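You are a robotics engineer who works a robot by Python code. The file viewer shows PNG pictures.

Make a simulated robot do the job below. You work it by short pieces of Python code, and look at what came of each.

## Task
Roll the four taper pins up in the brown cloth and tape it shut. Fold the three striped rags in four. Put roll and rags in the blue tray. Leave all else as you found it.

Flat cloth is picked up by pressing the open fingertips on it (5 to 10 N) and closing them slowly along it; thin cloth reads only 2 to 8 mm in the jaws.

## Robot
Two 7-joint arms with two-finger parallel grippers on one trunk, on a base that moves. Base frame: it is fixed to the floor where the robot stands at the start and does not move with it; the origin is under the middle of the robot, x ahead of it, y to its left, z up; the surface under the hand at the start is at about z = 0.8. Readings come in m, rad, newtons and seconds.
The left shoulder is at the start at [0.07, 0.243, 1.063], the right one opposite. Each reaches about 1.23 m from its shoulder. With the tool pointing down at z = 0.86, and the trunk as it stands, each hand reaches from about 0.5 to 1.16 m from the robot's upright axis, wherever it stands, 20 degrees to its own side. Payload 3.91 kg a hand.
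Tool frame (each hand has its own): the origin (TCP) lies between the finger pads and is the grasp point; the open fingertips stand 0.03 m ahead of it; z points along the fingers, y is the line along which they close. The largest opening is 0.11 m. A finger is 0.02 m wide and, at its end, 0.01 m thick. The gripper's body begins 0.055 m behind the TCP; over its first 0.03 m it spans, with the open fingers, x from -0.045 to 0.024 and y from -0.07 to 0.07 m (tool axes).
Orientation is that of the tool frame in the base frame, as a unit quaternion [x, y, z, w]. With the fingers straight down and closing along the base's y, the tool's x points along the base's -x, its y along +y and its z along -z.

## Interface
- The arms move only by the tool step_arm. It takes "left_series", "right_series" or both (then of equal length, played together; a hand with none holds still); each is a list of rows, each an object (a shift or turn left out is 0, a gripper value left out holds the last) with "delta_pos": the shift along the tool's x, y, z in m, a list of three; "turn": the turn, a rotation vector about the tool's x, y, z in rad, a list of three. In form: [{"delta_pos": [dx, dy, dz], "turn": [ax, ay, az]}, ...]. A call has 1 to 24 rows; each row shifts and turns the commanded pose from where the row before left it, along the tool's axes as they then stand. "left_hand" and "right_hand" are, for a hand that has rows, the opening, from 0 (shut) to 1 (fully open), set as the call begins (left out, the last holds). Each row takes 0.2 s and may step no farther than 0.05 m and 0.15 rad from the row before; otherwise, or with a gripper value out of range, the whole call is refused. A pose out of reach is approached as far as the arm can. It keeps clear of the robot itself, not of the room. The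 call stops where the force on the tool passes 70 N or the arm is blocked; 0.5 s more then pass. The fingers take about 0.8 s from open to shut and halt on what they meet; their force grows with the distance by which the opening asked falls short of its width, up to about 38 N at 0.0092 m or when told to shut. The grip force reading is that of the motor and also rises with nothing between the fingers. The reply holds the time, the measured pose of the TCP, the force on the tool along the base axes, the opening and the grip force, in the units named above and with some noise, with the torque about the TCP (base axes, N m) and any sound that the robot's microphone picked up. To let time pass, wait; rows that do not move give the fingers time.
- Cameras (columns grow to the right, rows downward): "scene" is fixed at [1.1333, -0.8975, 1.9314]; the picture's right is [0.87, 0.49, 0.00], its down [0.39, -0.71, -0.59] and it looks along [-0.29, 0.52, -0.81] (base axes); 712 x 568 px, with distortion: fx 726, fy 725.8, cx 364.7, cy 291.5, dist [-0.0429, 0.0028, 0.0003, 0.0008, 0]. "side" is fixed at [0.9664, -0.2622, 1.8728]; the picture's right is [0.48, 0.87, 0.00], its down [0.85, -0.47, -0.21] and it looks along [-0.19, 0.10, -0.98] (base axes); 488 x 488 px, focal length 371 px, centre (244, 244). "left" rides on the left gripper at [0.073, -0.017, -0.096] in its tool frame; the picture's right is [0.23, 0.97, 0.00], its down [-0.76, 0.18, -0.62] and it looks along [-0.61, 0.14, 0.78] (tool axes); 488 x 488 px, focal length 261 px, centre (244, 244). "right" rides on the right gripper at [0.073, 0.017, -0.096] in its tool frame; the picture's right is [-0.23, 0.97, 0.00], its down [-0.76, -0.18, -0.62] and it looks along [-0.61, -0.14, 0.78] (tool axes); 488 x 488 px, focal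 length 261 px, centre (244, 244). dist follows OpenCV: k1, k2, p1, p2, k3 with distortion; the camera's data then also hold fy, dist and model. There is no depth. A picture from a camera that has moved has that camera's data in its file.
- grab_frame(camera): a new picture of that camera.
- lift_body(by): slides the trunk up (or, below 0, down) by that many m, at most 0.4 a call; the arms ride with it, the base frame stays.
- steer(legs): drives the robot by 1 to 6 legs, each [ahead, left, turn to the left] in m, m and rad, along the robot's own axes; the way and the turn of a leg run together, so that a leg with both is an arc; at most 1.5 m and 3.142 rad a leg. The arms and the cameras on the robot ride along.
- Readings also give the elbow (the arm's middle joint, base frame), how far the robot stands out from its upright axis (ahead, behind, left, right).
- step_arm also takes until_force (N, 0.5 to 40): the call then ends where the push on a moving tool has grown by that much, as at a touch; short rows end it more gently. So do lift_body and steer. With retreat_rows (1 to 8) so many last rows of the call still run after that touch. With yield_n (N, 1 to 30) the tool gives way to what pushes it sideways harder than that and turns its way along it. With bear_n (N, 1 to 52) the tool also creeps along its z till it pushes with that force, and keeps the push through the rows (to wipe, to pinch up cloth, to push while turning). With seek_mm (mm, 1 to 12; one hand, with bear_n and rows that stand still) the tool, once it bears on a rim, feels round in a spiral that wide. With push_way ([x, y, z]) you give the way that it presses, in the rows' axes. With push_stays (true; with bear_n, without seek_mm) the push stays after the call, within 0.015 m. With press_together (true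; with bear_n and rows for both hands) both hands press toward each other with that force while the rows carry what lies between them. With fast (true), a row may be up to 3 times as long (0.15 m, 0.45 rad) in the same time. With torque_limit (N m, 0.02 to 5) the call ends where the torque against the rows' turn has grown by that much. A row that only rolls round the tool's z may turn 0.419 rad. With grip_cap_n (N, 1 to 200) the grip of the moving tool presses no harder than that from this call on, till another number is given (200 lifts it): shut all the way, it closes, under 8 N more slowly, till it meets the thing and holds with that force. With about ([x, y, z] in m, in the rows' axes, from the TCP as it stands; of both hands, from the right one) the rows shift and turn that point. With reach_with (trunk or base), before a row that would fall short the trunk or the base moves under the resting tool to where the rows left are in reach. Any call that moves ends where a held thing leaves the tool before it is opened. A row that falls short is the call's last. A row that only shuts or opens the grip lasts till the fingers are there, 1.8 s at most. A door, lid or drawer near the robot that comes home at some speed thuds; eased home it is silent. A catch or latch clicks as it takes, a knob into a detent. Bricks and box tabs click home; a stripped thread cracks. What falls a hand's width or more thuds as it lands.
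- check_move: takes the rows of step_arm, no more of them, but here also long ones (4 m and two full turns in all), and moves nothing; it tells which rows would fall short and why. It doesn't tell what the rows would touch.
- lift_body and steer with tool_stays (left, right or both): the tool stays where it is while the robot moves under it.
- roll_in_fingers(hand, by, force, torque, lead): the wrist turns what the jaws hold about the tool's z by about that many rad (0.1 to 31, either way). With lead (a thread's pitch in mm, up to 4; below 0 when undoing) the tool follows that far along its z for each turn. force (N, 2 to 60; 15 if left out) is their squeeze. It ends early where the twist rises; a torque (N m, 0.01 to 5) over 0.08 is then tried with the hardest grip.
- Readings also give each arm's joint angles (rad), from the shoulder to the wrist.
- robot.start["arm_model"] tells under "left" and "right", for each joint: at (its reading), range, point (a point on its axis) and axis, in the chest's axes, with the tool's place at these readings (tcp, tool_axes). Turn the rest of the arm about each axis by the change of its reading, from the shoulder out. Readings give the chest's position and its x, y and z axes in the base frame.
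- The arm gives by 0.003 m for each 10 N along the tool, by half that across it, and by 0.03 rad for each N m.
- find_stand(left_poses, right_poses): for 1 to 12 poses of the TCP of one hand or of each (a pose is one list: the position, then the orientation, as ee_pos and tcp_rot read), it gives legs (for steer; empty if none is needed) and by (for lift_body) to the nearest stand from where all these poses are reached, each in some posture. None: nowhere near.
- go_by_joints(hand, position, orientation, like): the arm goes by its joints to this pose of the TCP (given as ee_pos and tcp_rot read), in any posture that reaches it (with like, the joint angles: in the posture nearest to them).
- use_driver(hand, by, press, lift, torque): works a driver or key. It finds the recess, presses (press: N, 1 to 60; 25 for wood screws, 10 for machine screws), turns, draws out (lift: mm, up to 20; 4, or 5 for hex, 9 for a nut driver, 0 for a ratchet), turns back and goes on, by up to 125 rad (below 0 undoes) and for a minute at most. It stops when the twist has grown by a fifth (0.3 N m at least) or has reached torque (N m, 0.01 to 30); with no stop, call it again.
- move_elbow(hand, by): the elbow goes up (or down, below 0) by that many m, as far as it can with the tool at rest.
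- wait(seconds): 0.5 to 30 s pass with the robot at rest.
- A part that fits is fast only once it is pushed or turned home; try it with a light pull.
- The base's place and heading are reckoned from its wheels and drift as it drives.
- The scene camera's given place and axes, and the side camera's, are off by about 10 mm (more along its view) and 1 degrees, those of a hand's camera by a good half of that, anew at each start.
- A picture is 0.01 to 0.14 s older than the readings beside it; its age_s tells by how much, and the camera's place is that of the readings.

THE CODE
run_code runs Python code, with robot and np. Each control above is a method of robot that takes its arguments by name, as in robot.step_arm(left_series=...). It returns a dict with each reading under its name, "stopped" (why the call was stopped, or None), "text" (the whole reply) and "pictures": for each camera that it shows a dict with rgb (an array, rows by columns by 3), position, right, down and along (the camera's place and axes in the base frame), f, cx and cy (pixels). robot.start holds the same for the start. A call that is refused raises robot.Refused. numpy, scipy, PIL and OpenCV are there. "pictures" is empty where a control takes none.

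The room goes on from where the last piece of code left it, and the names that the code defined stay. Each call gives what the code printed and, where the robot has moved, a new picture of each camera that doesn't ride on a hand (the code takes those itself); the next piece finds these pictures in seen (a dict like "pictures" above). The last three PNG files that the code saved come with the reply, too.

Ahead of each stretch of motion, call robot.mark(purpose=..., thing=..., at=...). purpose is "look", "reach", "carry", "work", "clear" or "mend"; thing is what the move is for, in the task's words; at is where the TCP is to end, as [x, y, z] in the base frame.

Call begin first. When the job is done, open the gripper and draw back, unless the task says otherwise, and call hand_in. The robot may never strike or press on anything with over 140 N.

Request:
begin()

```text
The code runs in /workdir/runs/start0.
time: 0.0
left_ee_pos: [0.7811, 0.0579, 1.0768]
left_tcp_rot: [0.0, 1.0, 0.001, -0.001]
left_ft_force: [0.0, 0.0, 0.0]
left_ft_torque: [0.0, 0.0, 0.0]
left_opening: 0.1099
left_finger_force: 0.0
left_joint angles: [1.871, 0.55, -1.58, 1.67, 1.834, -1.689, 1.136]
left_elbow: [0.529, 0.494, 1.204]
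right_ee_pos: [0.6809, -0.4139, 1.0441]
right_tcp_rot: [0.0, 1.0, 0.0, -0.001]
right_ft_force: [0.0, 0.0, 0.0]
right_ft_torque: [0.0, 0.0, 0.0]
right_opening: 0.1099
right_finger_force: 0.0
right_joint angles: [1.99, 1.178, -1.726, 1.944, -1.344, 1.724, -2.37]
right_elbow: [0.292, -0.728, 1.155]
trunk travel left (down, up): [-0.508, 0.432]
robot x, y, heading: [-0.0007, 0.0014, -0.003]
stands out: [0.84, 0.27, 0.57, 0.82]
chest position: [0.0099, -0.0025, 1.062]
chest axes: [[1.0, 0.0001, -0.0094], [-0.0001, 1.0, 0.0024], [0.0094, -0.0024, 1.0]]
at 0 s; pictures: scene, side
```

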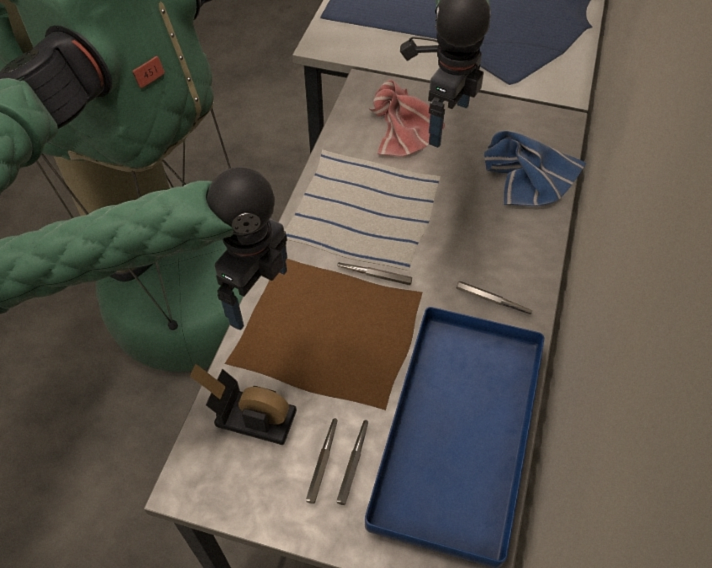

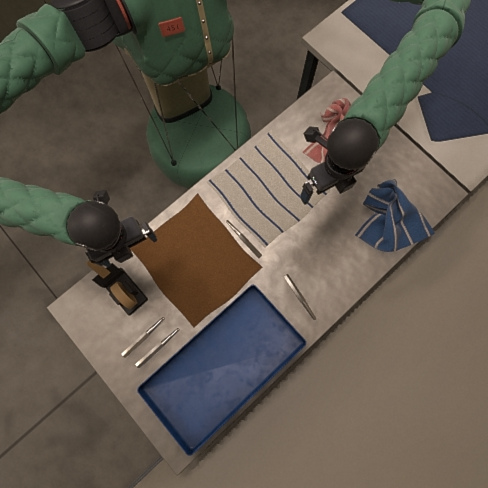

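```python
import numpy as np, cv2, json
from PIL import Image
print(robot.start.keys())
for k,v in robot.start.items():
    if k not in ('pictures','text'):
        print(k, v)
for c,p in robot.start['pictures'].items():
    print(c,{k:v for k,v in p.items() if k!='rgb'})
F={}
for c in ['scene','side','left','right']:
    r=robot.grab_frame(camera=c)
    print(r['text'])
    F[c]=r['pictures'][c]
    print({k:v for k,v in F[c].items() if k!='rgb'})
def save(img,name,s=1):
    im=Image.fromarray(np.asarray(img).astype(np.uint8))
    if s!=1: im=im.resize((int(im.width*s),int(im.height*s)),Image.LANCZOS)
    im.save(name)
save(F['scene']['rgb'],'scene0.png',2)
save(F['left']['rgb'],'left0.png',2)
save(F['right']['rgb'],'right0.png',2)
```

```text
dict_keys(['stopped', 'text', 'time', 'left_ee_pos', 'left_tcp_rot', 'left_ft_force', 'left_ft_torque', 'left_opening', 'left_finger_force', 'left_joint angles', 'left_elbow', 'right_ee_pos', 'right_tcp_rot', 'right_ft_force', 'right_ft_torque', 'right_opening', 'right_finger_force', 'right_joint angles', 'right_elbow', 'trunk travel left (down, up)', 'robot x, y, heading', 'stands out', 'chest position', 'chest axes', 'pictures', 'arm_model'])
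stopped None
time 0.0
left_ee_pos [0.7811, 0.0579, 1.0768]
left_tcp_rot [0.0, 1.0, 0.001, -0.001]
left_ft_force [0.0, 0.0, 0.0]
left_ft_torque [0.0, 0.0, 0.0]
left_opening 0.1099
left_finger_force 0.0
left_joint angles [1.871, 0.55, -1.58, 1.67, 1.834, -1.689, 1.136]
left_elbow [0.529, 0.494, 1.204]
right_ee_pos [0.6809, -0.4139, 1.0441]
right_tcp_rot [0.0, 1.0, 0.0, -0.001]
right_ft_force [0.0, 0.0, 0.0]
right_ft_torque [0.0, 0.0, 0.0]
right_opening 0.1099
right_finger_force 0.0
right_joint angles [1.99, 1.178, -1.726, 1.944, -1.344, 1.724, -2.37]
right_elbow [0.292, -0.728, 1.155]
trunk travel left (down, up) [-0.508, 0.432]
robot x, y, heading [-0.0007, 0.0014, -0.003]
stands out [0.84, 0.27, 0.57, 0.82]
chest position [0.0099, -0.0025, 1.062]
chest axes [[1.0, 0.0001, -0.0094], [-0.0001, 1.0, 0.0024], [0.0094, -0.0024, 1.0]]
arm_model {'left': {'at': [1.87064, 0.5503, -1.57865, 1.67098, 1.83486, -1.68896, 1.13551], 'range': [[-1.15192, 2.96706], [-0.40143, 2.56563], [-2.56563, 2.56563], [0.03491, 2.51327], [-2.86234, 2.86234], [-2.00713, 2.00713], [-3.00197, 3.00197]], 'point': [[0.06, 0.1584, 0.0009], [0.06, 0.245, 0.0007], [0.1918, 0.33, 0.0426], [0.5177, 0.4965, 0.146], [0.6162, 0.3689, 0.1764], [0.7577, 0.0634, 0.2196], [0.7586, 0.0633, 0.1646]], 'axis': [[0.0, -1.0, 0.0024], [-0.3043, 0.0023, 0.9526], [-0.8119, -0.5236, -0.2581], [0.3003, 0.0045, -0.9538], [-0.4169, 0.9, -0.1271], [-0.9066, -0.4218, -0.0138], [-0.0164, 0.0026, 0.9999]], 'slides': [False, False, False, False, False, False, False], 'tcp': [0.7608, 0.0629, 0.0296], 'tool_axes': [[-0.9999, -0.0001, -0.0164], [-0.0001, 1.0, -0.0026], [0.0164, -0.0026, -0.9999]]}, 'right': {'at': [1.98933, 1.17897, -1.72631, 1.94482, -1.34408, 1.72386, -2.37051], 'range': [[-1.15192, 2.96706], [-0.40143, 2.56563], [-2.56563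, 2.56563], [0.03491, 2.51327], [-2.86234, 2.86234], [-2.00713, 2.00713], [-3.00197, 3.00197]], 'point': [[0.06, -0.1534, 0.0017], [0.06, -0.24, 0.0019], [0.1164, -0.3899, 0.028], [0.2812, -0.7256, 0.0976], [0.4181, -0.6422, 0.1322], [0.6578, -0.4082, 0.1872], [0.6588, -0.4085, 0.1323]], 'axis': [[0.0, -1.0, 0.0024], [0.415, -0.0022, -0.9098], [0.3475, -0.9238, 0.1607], [-0.2798, 0.0614, 0.9581], [0.7061, 0.6893, 0.162], [-0.6967, 0.7172, -0.0149], [0.0173, -0.0039, -0.9998]], 'slides': [False, False, False, False, False, False, False], 'tcp': [0.6611, -0.409, -0.0027], 'tool_axes': [[-0.9998, 0.0001, -0.0173], [0.0002, 1.0, -0.0039], [0.0173, -0.0039, -0.9998]]}}
scene {'position': array([ 1.1333, -0.8975,  1.9314]), 'right': array([0.874 , 0.4859, 0.    ]), 'down': array([ 0.3924, -0.7059, -0.5896]), 'along': array([-0.2865,  0.5154, -0.8077]), 'f': 726.0, 'cx': 364.7, 'cy': 291.5, 'fy': 725.8, 'dist': array([-0.0429,  0.0028,  0.0003,  0.0008,  0.    ]), 'model': 'radial', 'age_s': 0.114}
right {'position': array([ 0.6081, -0.3968,  1.1404]), 'right': array([2.272e-01, 9.738e-01, 7.000e-04]), 'down': array([ 0.7629, -0.1785,  0.6214]), 'along': array([ 0.6052, -0.1407, -0.7835]), 'f': 261.4, 'cx': 244.0, 'cy': 244.0, 'age_s': 0.124}
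left {'position': array([0.7089, 0.0415, 1.1731]), 'right': array([-0.2274,  0.9738,  0.0028]), 'down': array([0.7634, 0.1766, 0.6213]), 'along': array([ 0.6046,  0.1434, -0.7836]), 'f': 261.4, 'cx': 244.0, 'cy': 244.0, 'age_s': 0.123}
side {'position': array([ 0.9664, -0.2622,  1.8728]), 'right': array([0.4843, 0.8749, 0.    ]), 'down': array([ 0.8545, -0.473 , -0.2146]), 'along': array([-0.1878,  0.104 , -0.9767]), 'f': 371.3, 'cx': 244.0, 'cy': 244.0, 'age_s': 0.13}
taken
{'position': array([ 1.1333, -0.8975,  1.9314]), 'right': array([0.874 , 0.4859, 0.    ]), 'down': array([ 0.3924, -0.7059, -0.5896]), 'along': array([-0.2865,  0.5154, -0.8077]), 'f': 726.0, 'cx': 364.7, 'cy': 291.5, 'fy': 725.8, 'dist': array([-0.0429,  0.0028,  0.0003,  0.0008,  0.    ]), 'model': 'radial', 'age_s': 0.114}
taken
{'position': array([ 0.9664, -0.2622,  1.8728]), 'right': array([0.4843, 0.8749, 0.    ]), 'down': array([ 0.8545, -0.473 , -0.2146]), 'along': array([-0.1878,  0.104 , -0.9767]), 'f': 371.3, 'cx': 244.0, 'cy': 244.0, 'age_s': 0.13}
taken
{'position': array([0.7089, 0.0415, 1.1731]), 'right': array([-0.2274,  0.9738,  0.0028]), 'down': array([0.7634, 0.1766, 0.6213]), 'along': array([ 0.6046,  0.1434, -0.7836]), 'f': 261.4, 'cx': 244.0, 'cy': 244.0, 'age_s': 0.123}
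taken
{'position': array([ 0.6081, -0.3968,  1.1404]), 'right': array([2.272e-01, 9.738e-01, 7.000e-04]), 'down': array([ 0.7629, -0.1785,  0.6214]), 'along': array([ 0.6052, -0.1407, -0.7835]), 'f': 261.4, 'cx': 244.0, 'cy': 244.0, 'age_s': 0.124}
at 0 s; pictures: scene0.png, left0.png, right0.png
```

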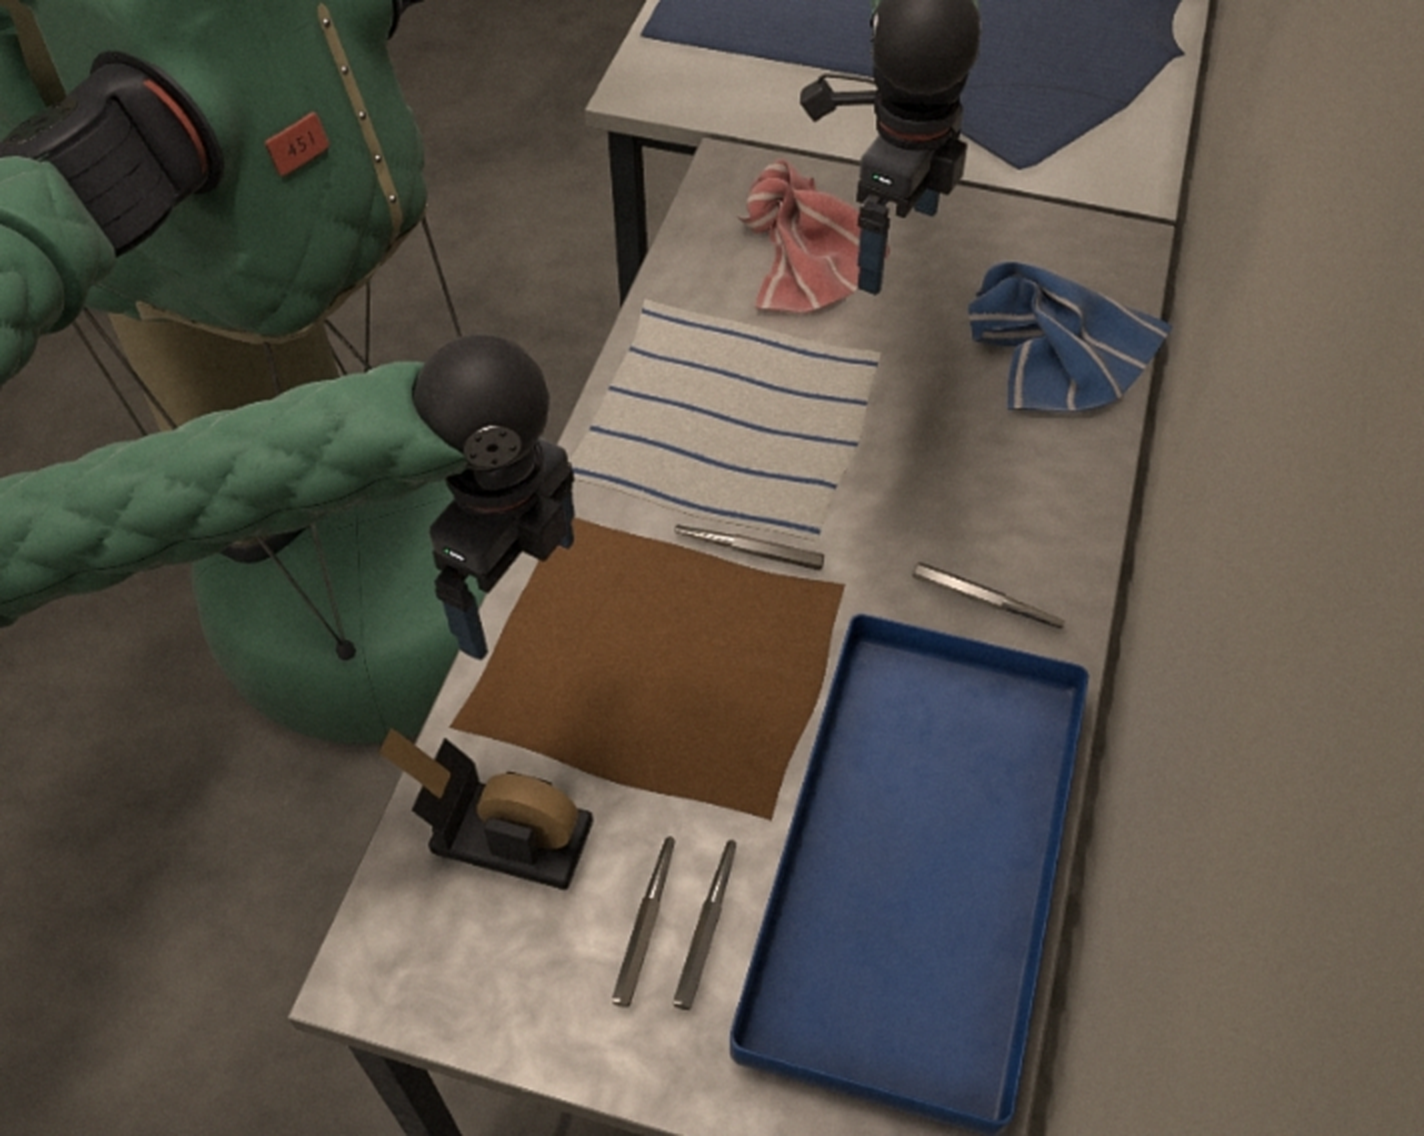

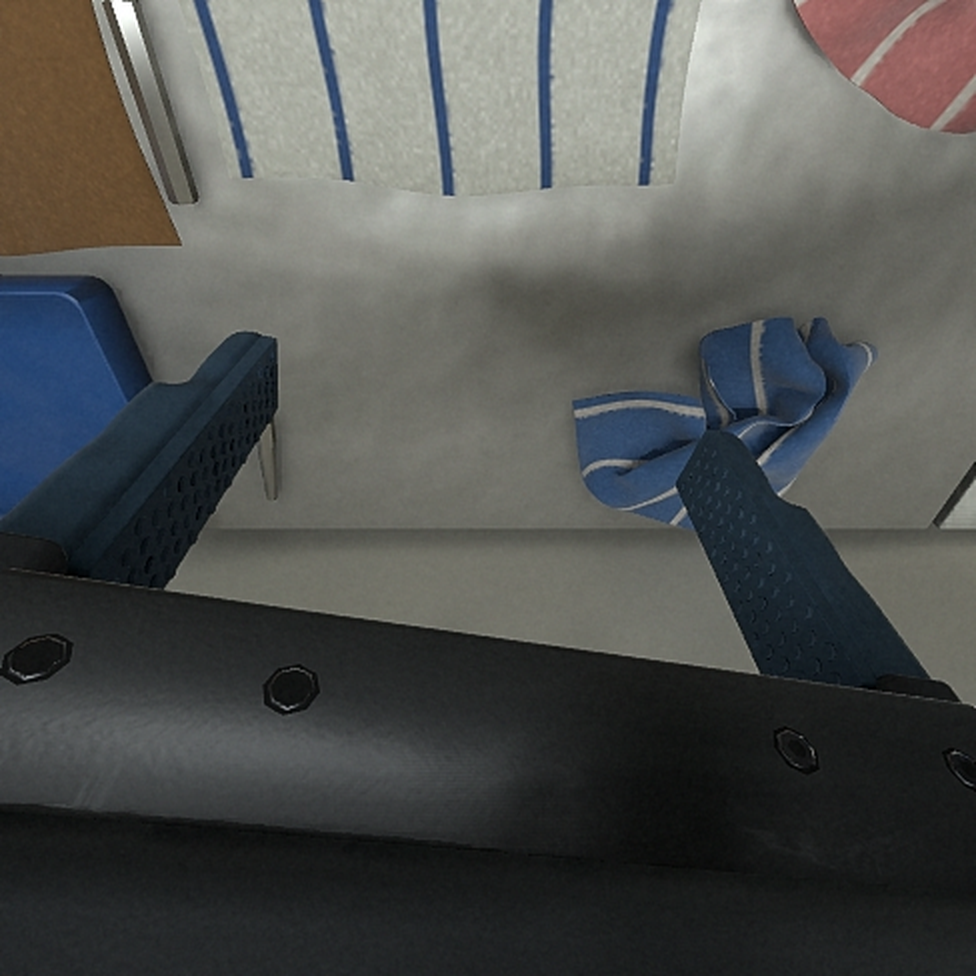

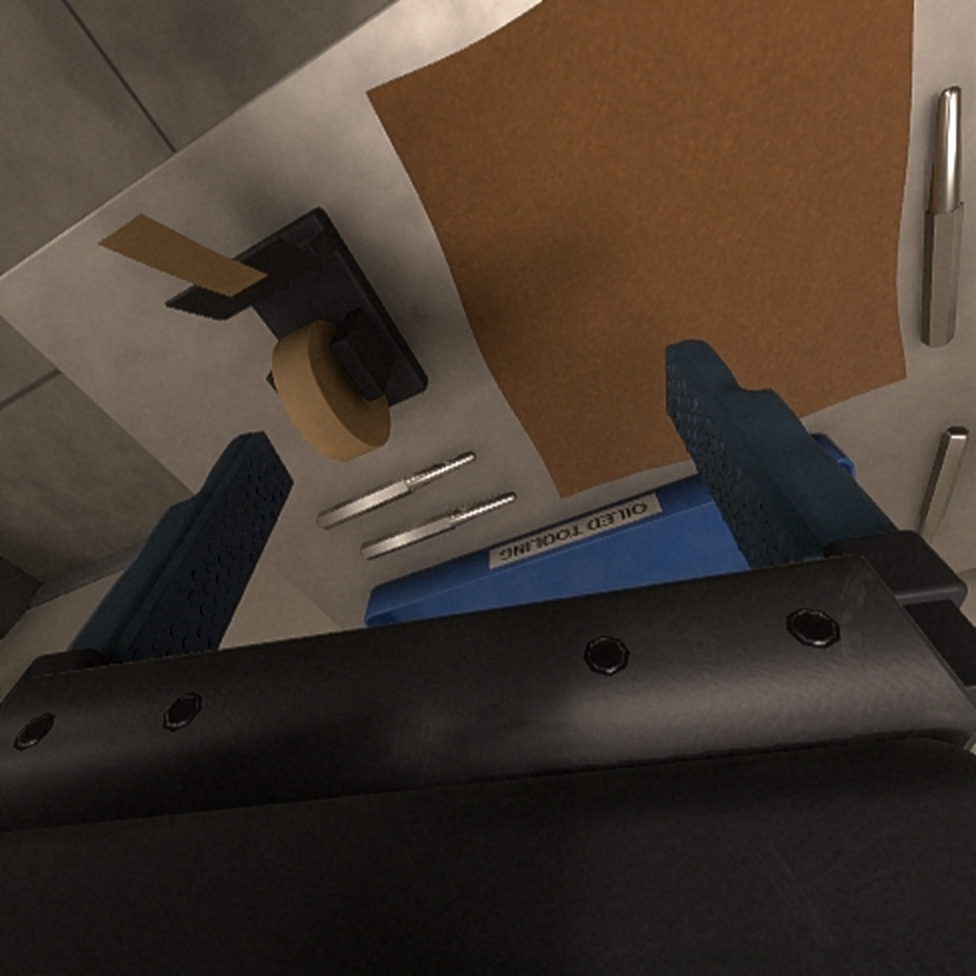

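```python
from scipy.spatial.transform import Rotation as Rot
def camR(p): return np.stack([p['right'],p['down'],p['along']]).astype(float)
def proj(p,X):
    X=np.asarray(X,float); sh=X.shape[:-1]
    Y=(X.reshape(-1,3)-p['position'])@camR(p).T
    x=Y[:,0]/Y[:,2]; y=Y[:,1]/Y[:,2]
    if 'dist' in p:
        k1,k2,p1,p2,k3=p['dist']; r2=x*x+y*y
        g=1+k1*r2+k2*r2**2+k3*r2**3
        x,y=x*g+2*p1*x*y+p2*(r2+2*x*x), y*g+p1*(r2+2*y*y)+2*p2*x*y
    uv=np.stack([p['f']*x+p['cx'],p.get('fy',p['f'])*y+p['cy']],-1)
    uv[Y[:,2]<=0.01]=-1e4
    return uv.reshape(sh+(2,))
def ray(p,u,v):
    if 'dist' in p:
        K=np.array([[p['f'],0,p['cx']],[0,p['fy'],p['cy']],[0,0,1]])
        x,y=cv2.undistortPoints(np.array([[[u,v]]],float),K,np.asarray(p['dist'],float))[0,0]
    else:
        x=(u-p['cx'])/p['f']; y=(v-p['cy'])/p['f']
    d=camR(p).T@np.array([x,y,1.]); return d/np.linalg.norm(d)
def hit(p,u,v,z=0.8):
    d=ray(p,u,v); t=(z-p['position'][2])/d[2]; return p['position']+t*d
def tri(obs):
    A=np.zeros((3,3)); b=np.zeros(3)
    for p,u,v in obs:
        d=ray(p,u,v); M=np.eye(3)-np.outer(d,d); A+=M; b+=M@p['position']
    X=np.linalg.solve(A,b)
    res=[np.linalg.norm(np.cross(X-p['position'],ray(p,u,v))) for p,u,v in obs]
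    return X,np.array(res)
def ortho(p,x0,x1,y0,y1,z=0.8,res=0.001,grid=0.05):
    # picture: up = +x, left = +y
    xs=np.arange(x1,x0,-res); ys=np.arange(y1,y0,-res)
    XX,YY=np.meshgrid(xs,ys,indexing='ij')
    uv=proj(p,np.stack([XX,YY,np.full_like(XX,z)],-1)).astype(np.float32)-0.5
    im=cv2.remap(np.ascontiguousarray(p['rgb']),uv[...,0],uv[...,1],cv2.INTER_CUBIC)
    if grid:
        ov=im.copy()
        for gx in np.arange(np.ceil(x0/grid)*grid,x1,grid):
            r=int(round((x1-gx)/res)); cv2.line(ov,(0,r),(im.shape[1],r),(255,255,0),1)
        for gy in np.arange(np.ceil(y0/grid)*grid,y1,grid):
            c=int(round((y1-gy)/res)); cv2.line(ov,(c,0),(c,im.shape[0]),(255,255,0),1)
        im=cv2.addWeighted(im,0.78,ov,0.22,0)
        for gx in np.arange(np.ceil(x0/grid)*grid,x1,grid):
            r=int(round((x1-gx)/res)); cv2.putText(im,'%.2f'%gx,(2,r-2),cv2.FONT_HERSHEY_SIMPLEX,0.4,(255,255,0),1)
        for gy in np.arange(np.ceil(y0/grid)*grid,y1,grid):
            c=int(round((y1-gy)/res)); cv2.putText(im,'%.2f'%gy,(c+2,12),cv2.FONT_HERSHEY_SIMPLEX,0.4,(255,255,0),1)
    return im
save(ortho(F['scene'],0.35,1.25,-0.95,0.55),'o_scene.png')
save(ortho(F['side'],0.35,1.25,-0.95,0.55),'o_side.png')
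save(ortho(F['right'],0.35,1.25,-0.95,0.55),'o_right.png')
```

```text
at 0 s; pictures: o_scene.png, o_side.png, o_right.png
```

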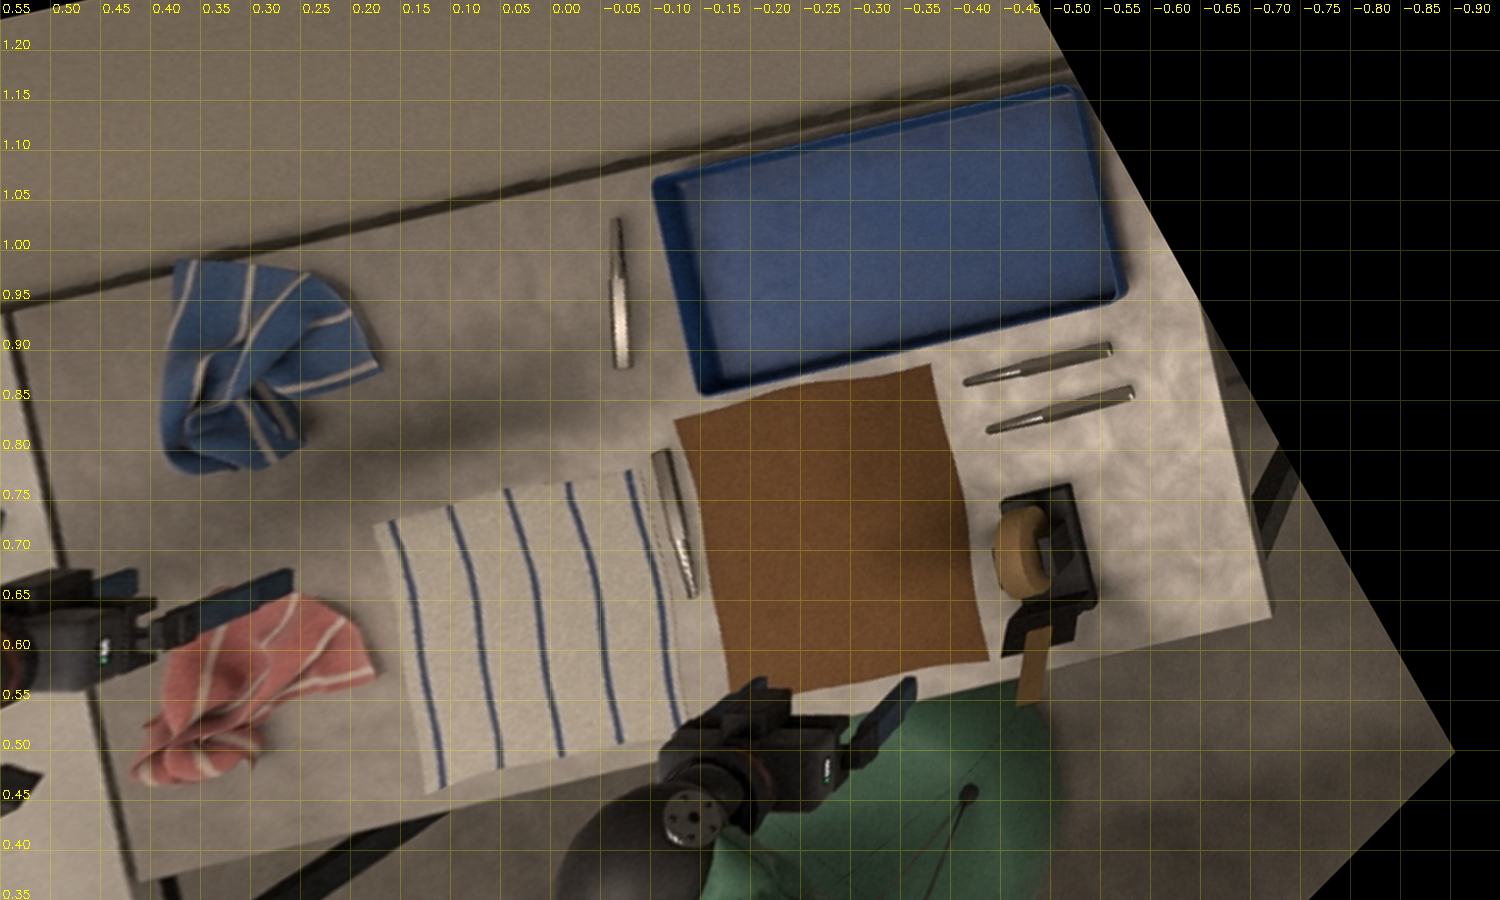

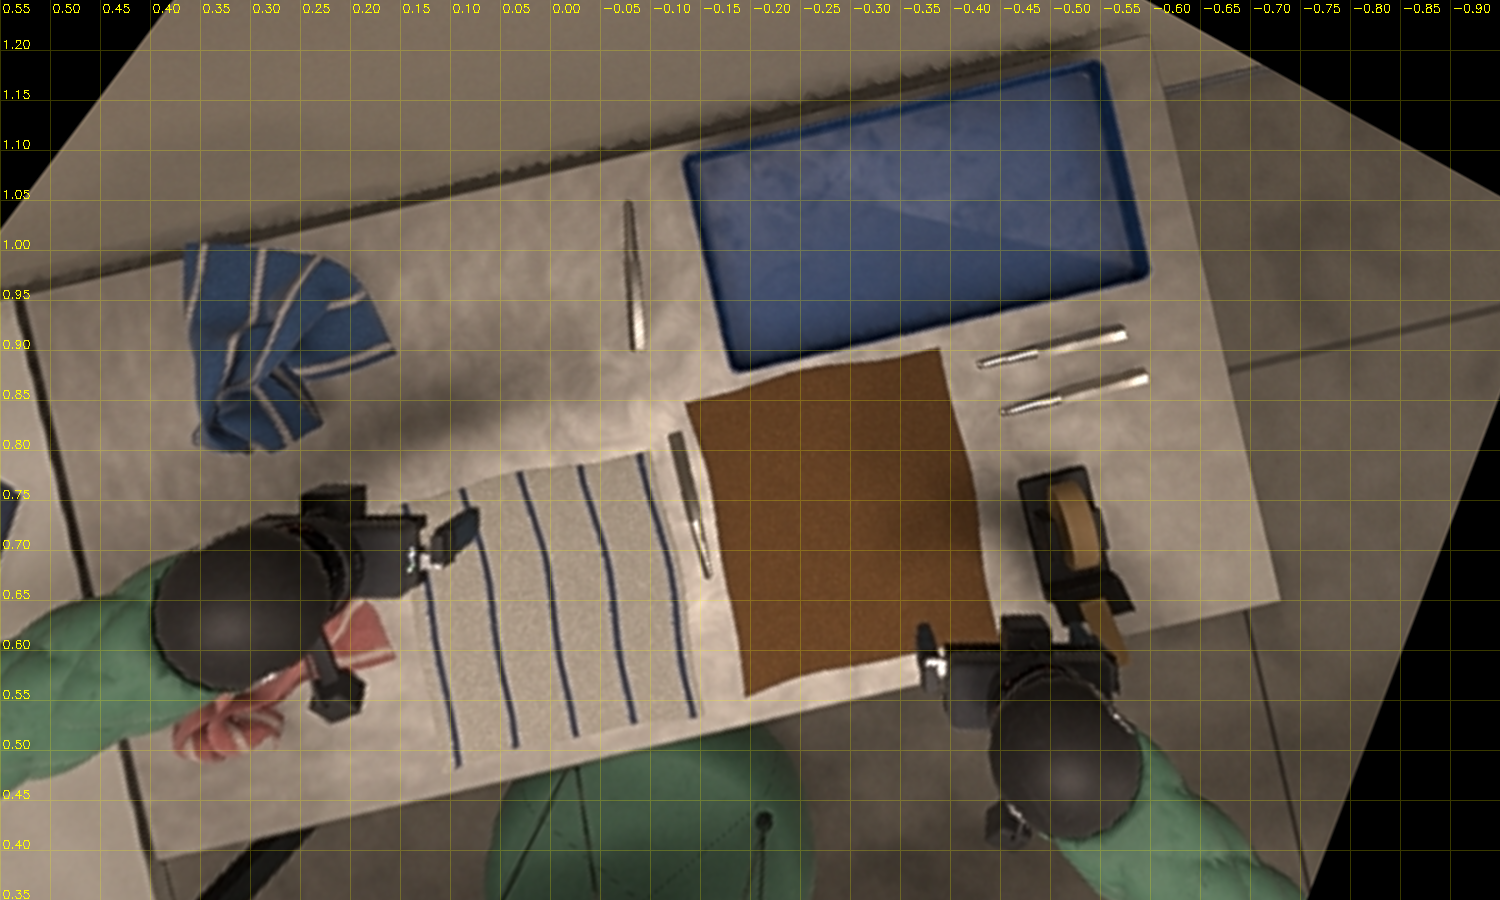

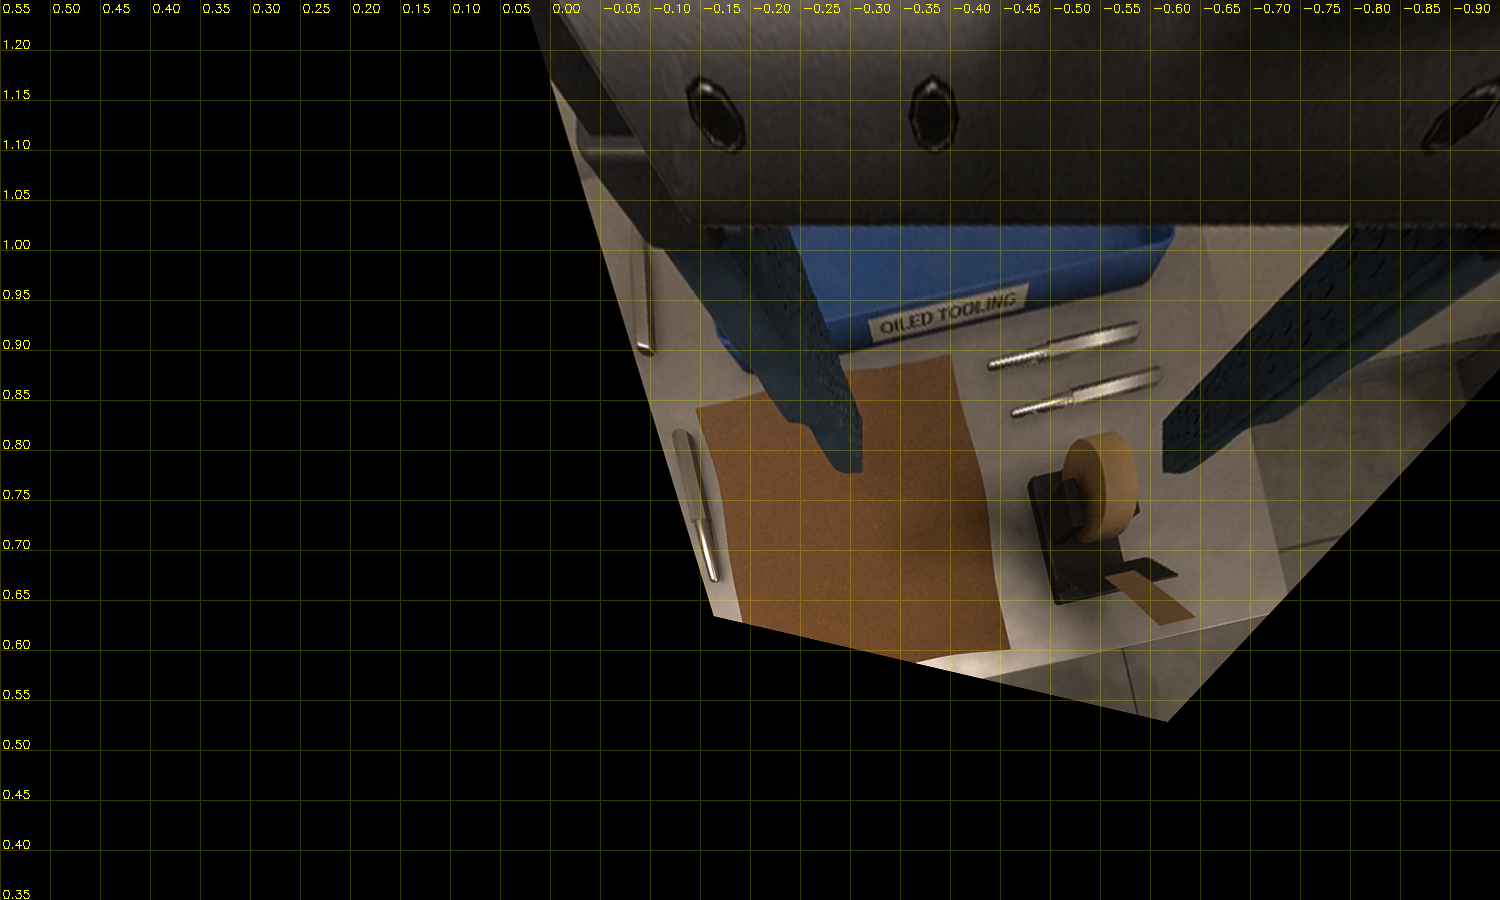

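```python
def grab(c,n=1):
    ps=[robot.grab_frame(camera=c)['pictures'][c] for i in range(n)]
    p=dict(ps[-1]); p['rgb']=np.mean([q['rgb'].astype(float) for q in ps],0).round().astype(np.uint8); return p
def crop(p,u0,v0,u1,v1,s=4,gain=1.0,grid=10,gamma=1.0):
    im=p['rgb'][v0:v1,u0:u1].astype(float)
    im=np.clip(255*(im/255)**gamma*gain,0,255).astype(np.uint8)
    im=cv2.resize(im,None,fx=s,fy=s,interpolation=cv2.INTER_CUBIC)
    if grid:
        for u in range((u0//grid+1)*grid,u1,grid):
            cv2.line(im,(int((u-u0)*s),0),(int((u-u0)*s),6),(255,255,0),1)
            if u%(2*grid)==0: cv2.putText(im,str(u),(int((u-u0)*s)-10,18),cv2.FONT_HERSHEY_SIMPLEX,0.4,(255,255,0),1)
        for v in range((v0//grid+1)*grid,v1,grid):
            cv2.line(im,(0,int((v-v0)*s)),(6,int((v-v0)*s)),(255,255,0),1)
            if v%(2*grid)==0: cv2.putText(im,str(v),(8,int((v-v0)*s)+4),cv2.FONT_HERSHEY_SIMPLEX,0.4,(255,255,0),1)
    return im
a=robot.grab_frame(camera='scene')['pictures']['scene']['rgb'].astype(int); b=robot.grab_frame(camera='scene')['pictures']['scene']['rgb'].astype(int)
print(np.abs(a-b).mean())
save(crop(F['scene'],170,290,330,460,s=6,gamma=0.6),'c1.png')
save(crop(F['right'],30,80,230,250,s=6,gamma=0.6),'c2.png')
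save(crop(F['side'],60,190,190,330,s=7,gamma=0.6),'c3.png')
```

```text
1.70382312602205
at 0 s; pictures: c1.png, c2.png, c3.png
```

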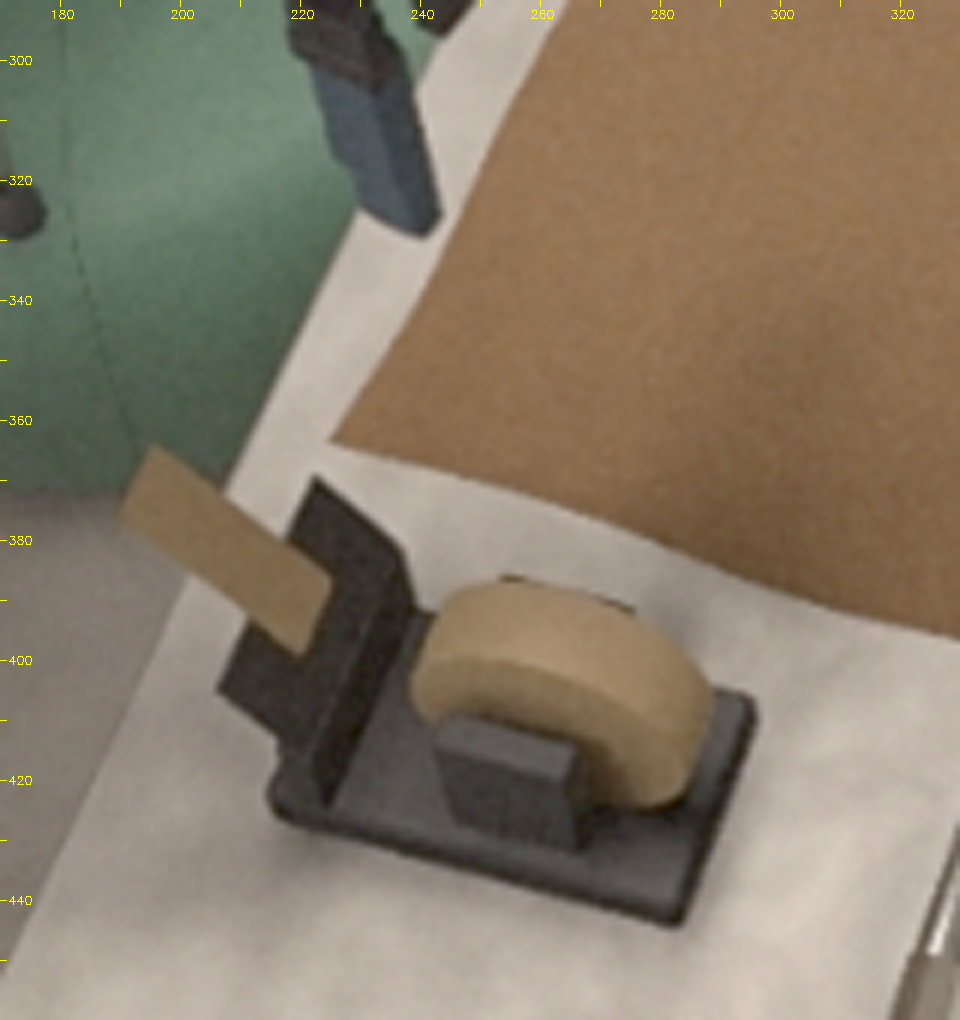

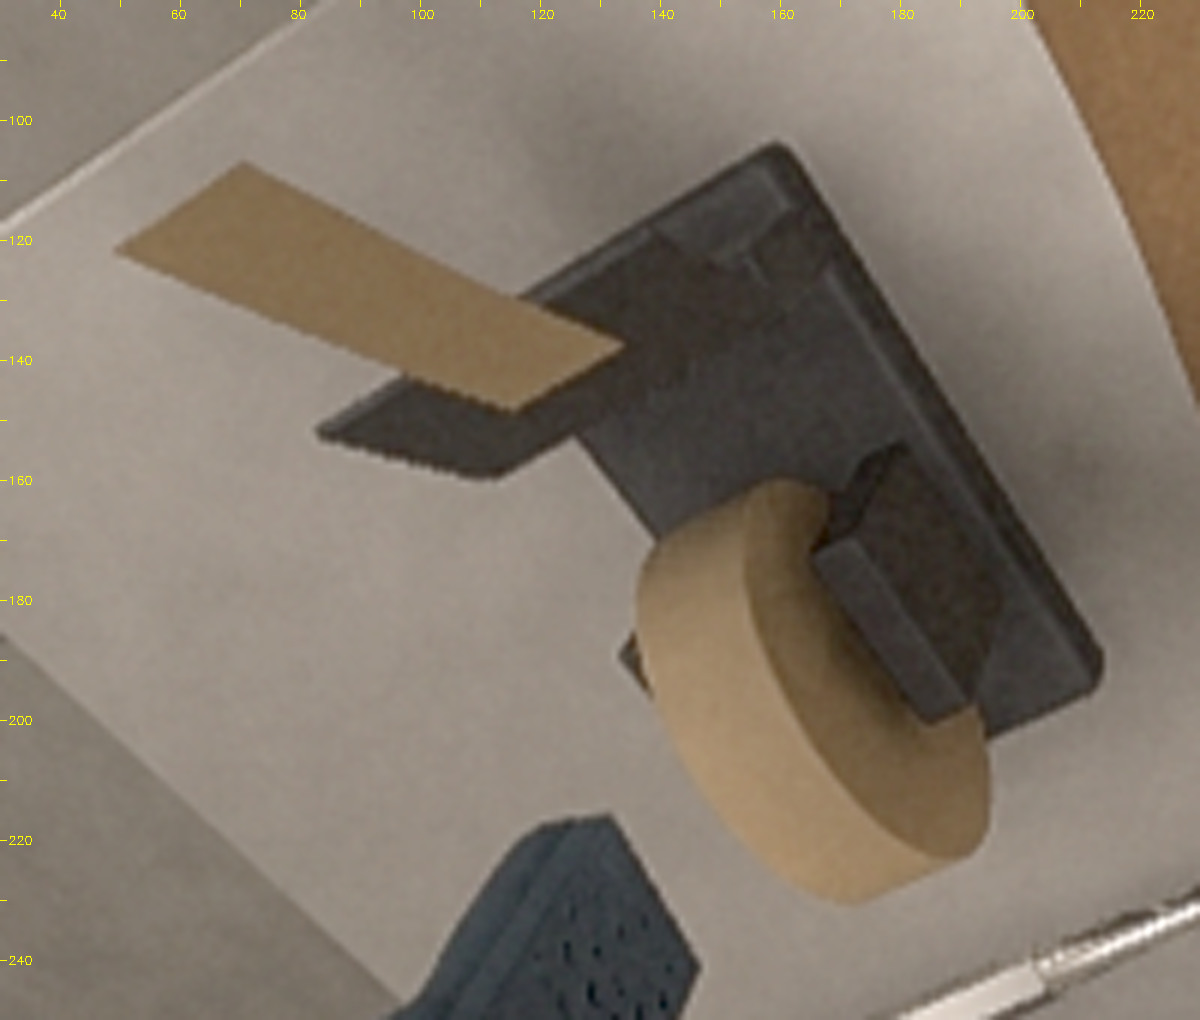

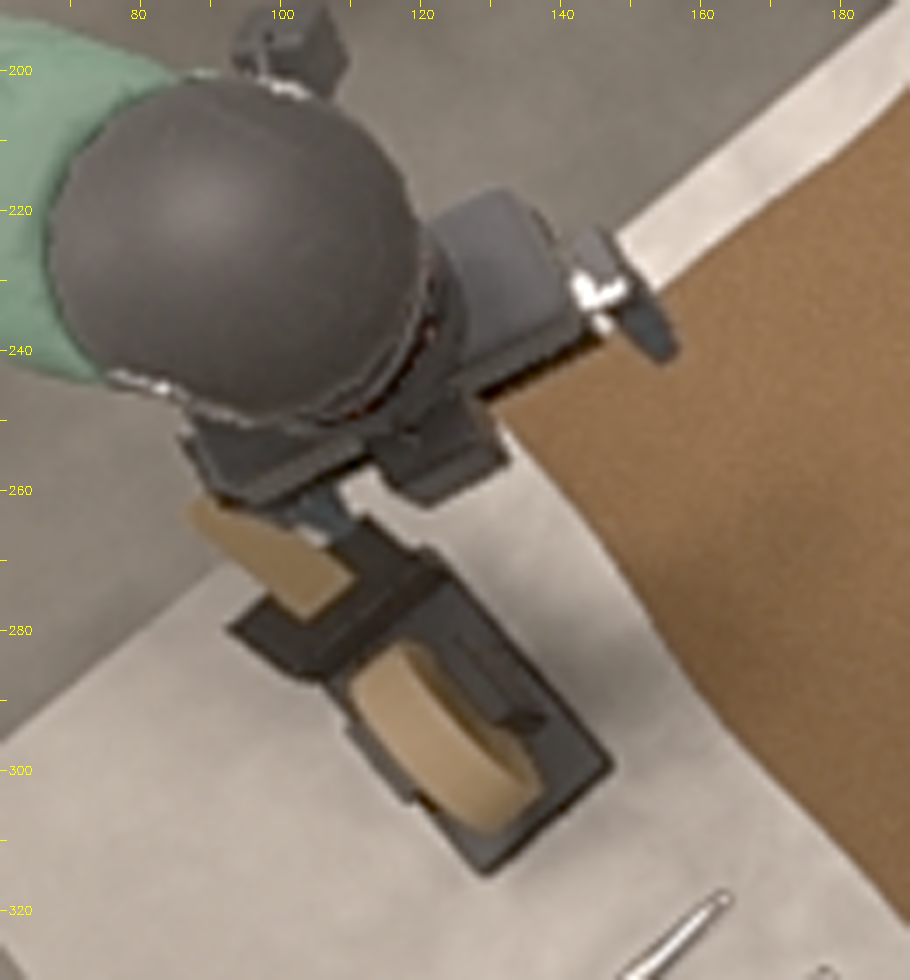

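```python
for c in ['scene','side','left','right']: F[c]=grab(c,6)
save(crop(F['scene'],220,130,460,420,s=5,gamma=0.8),'c1.png')
save(crop(F['side'],130,120,340,340,s=6,gamma=0.8),'c2.png')
save(crop(F['scene'],360,60,600,230,s=6,gamma=0.7),'c3.png')
```

```text
at 0 s; pictures: c1.png, c2.png, c3.png
```

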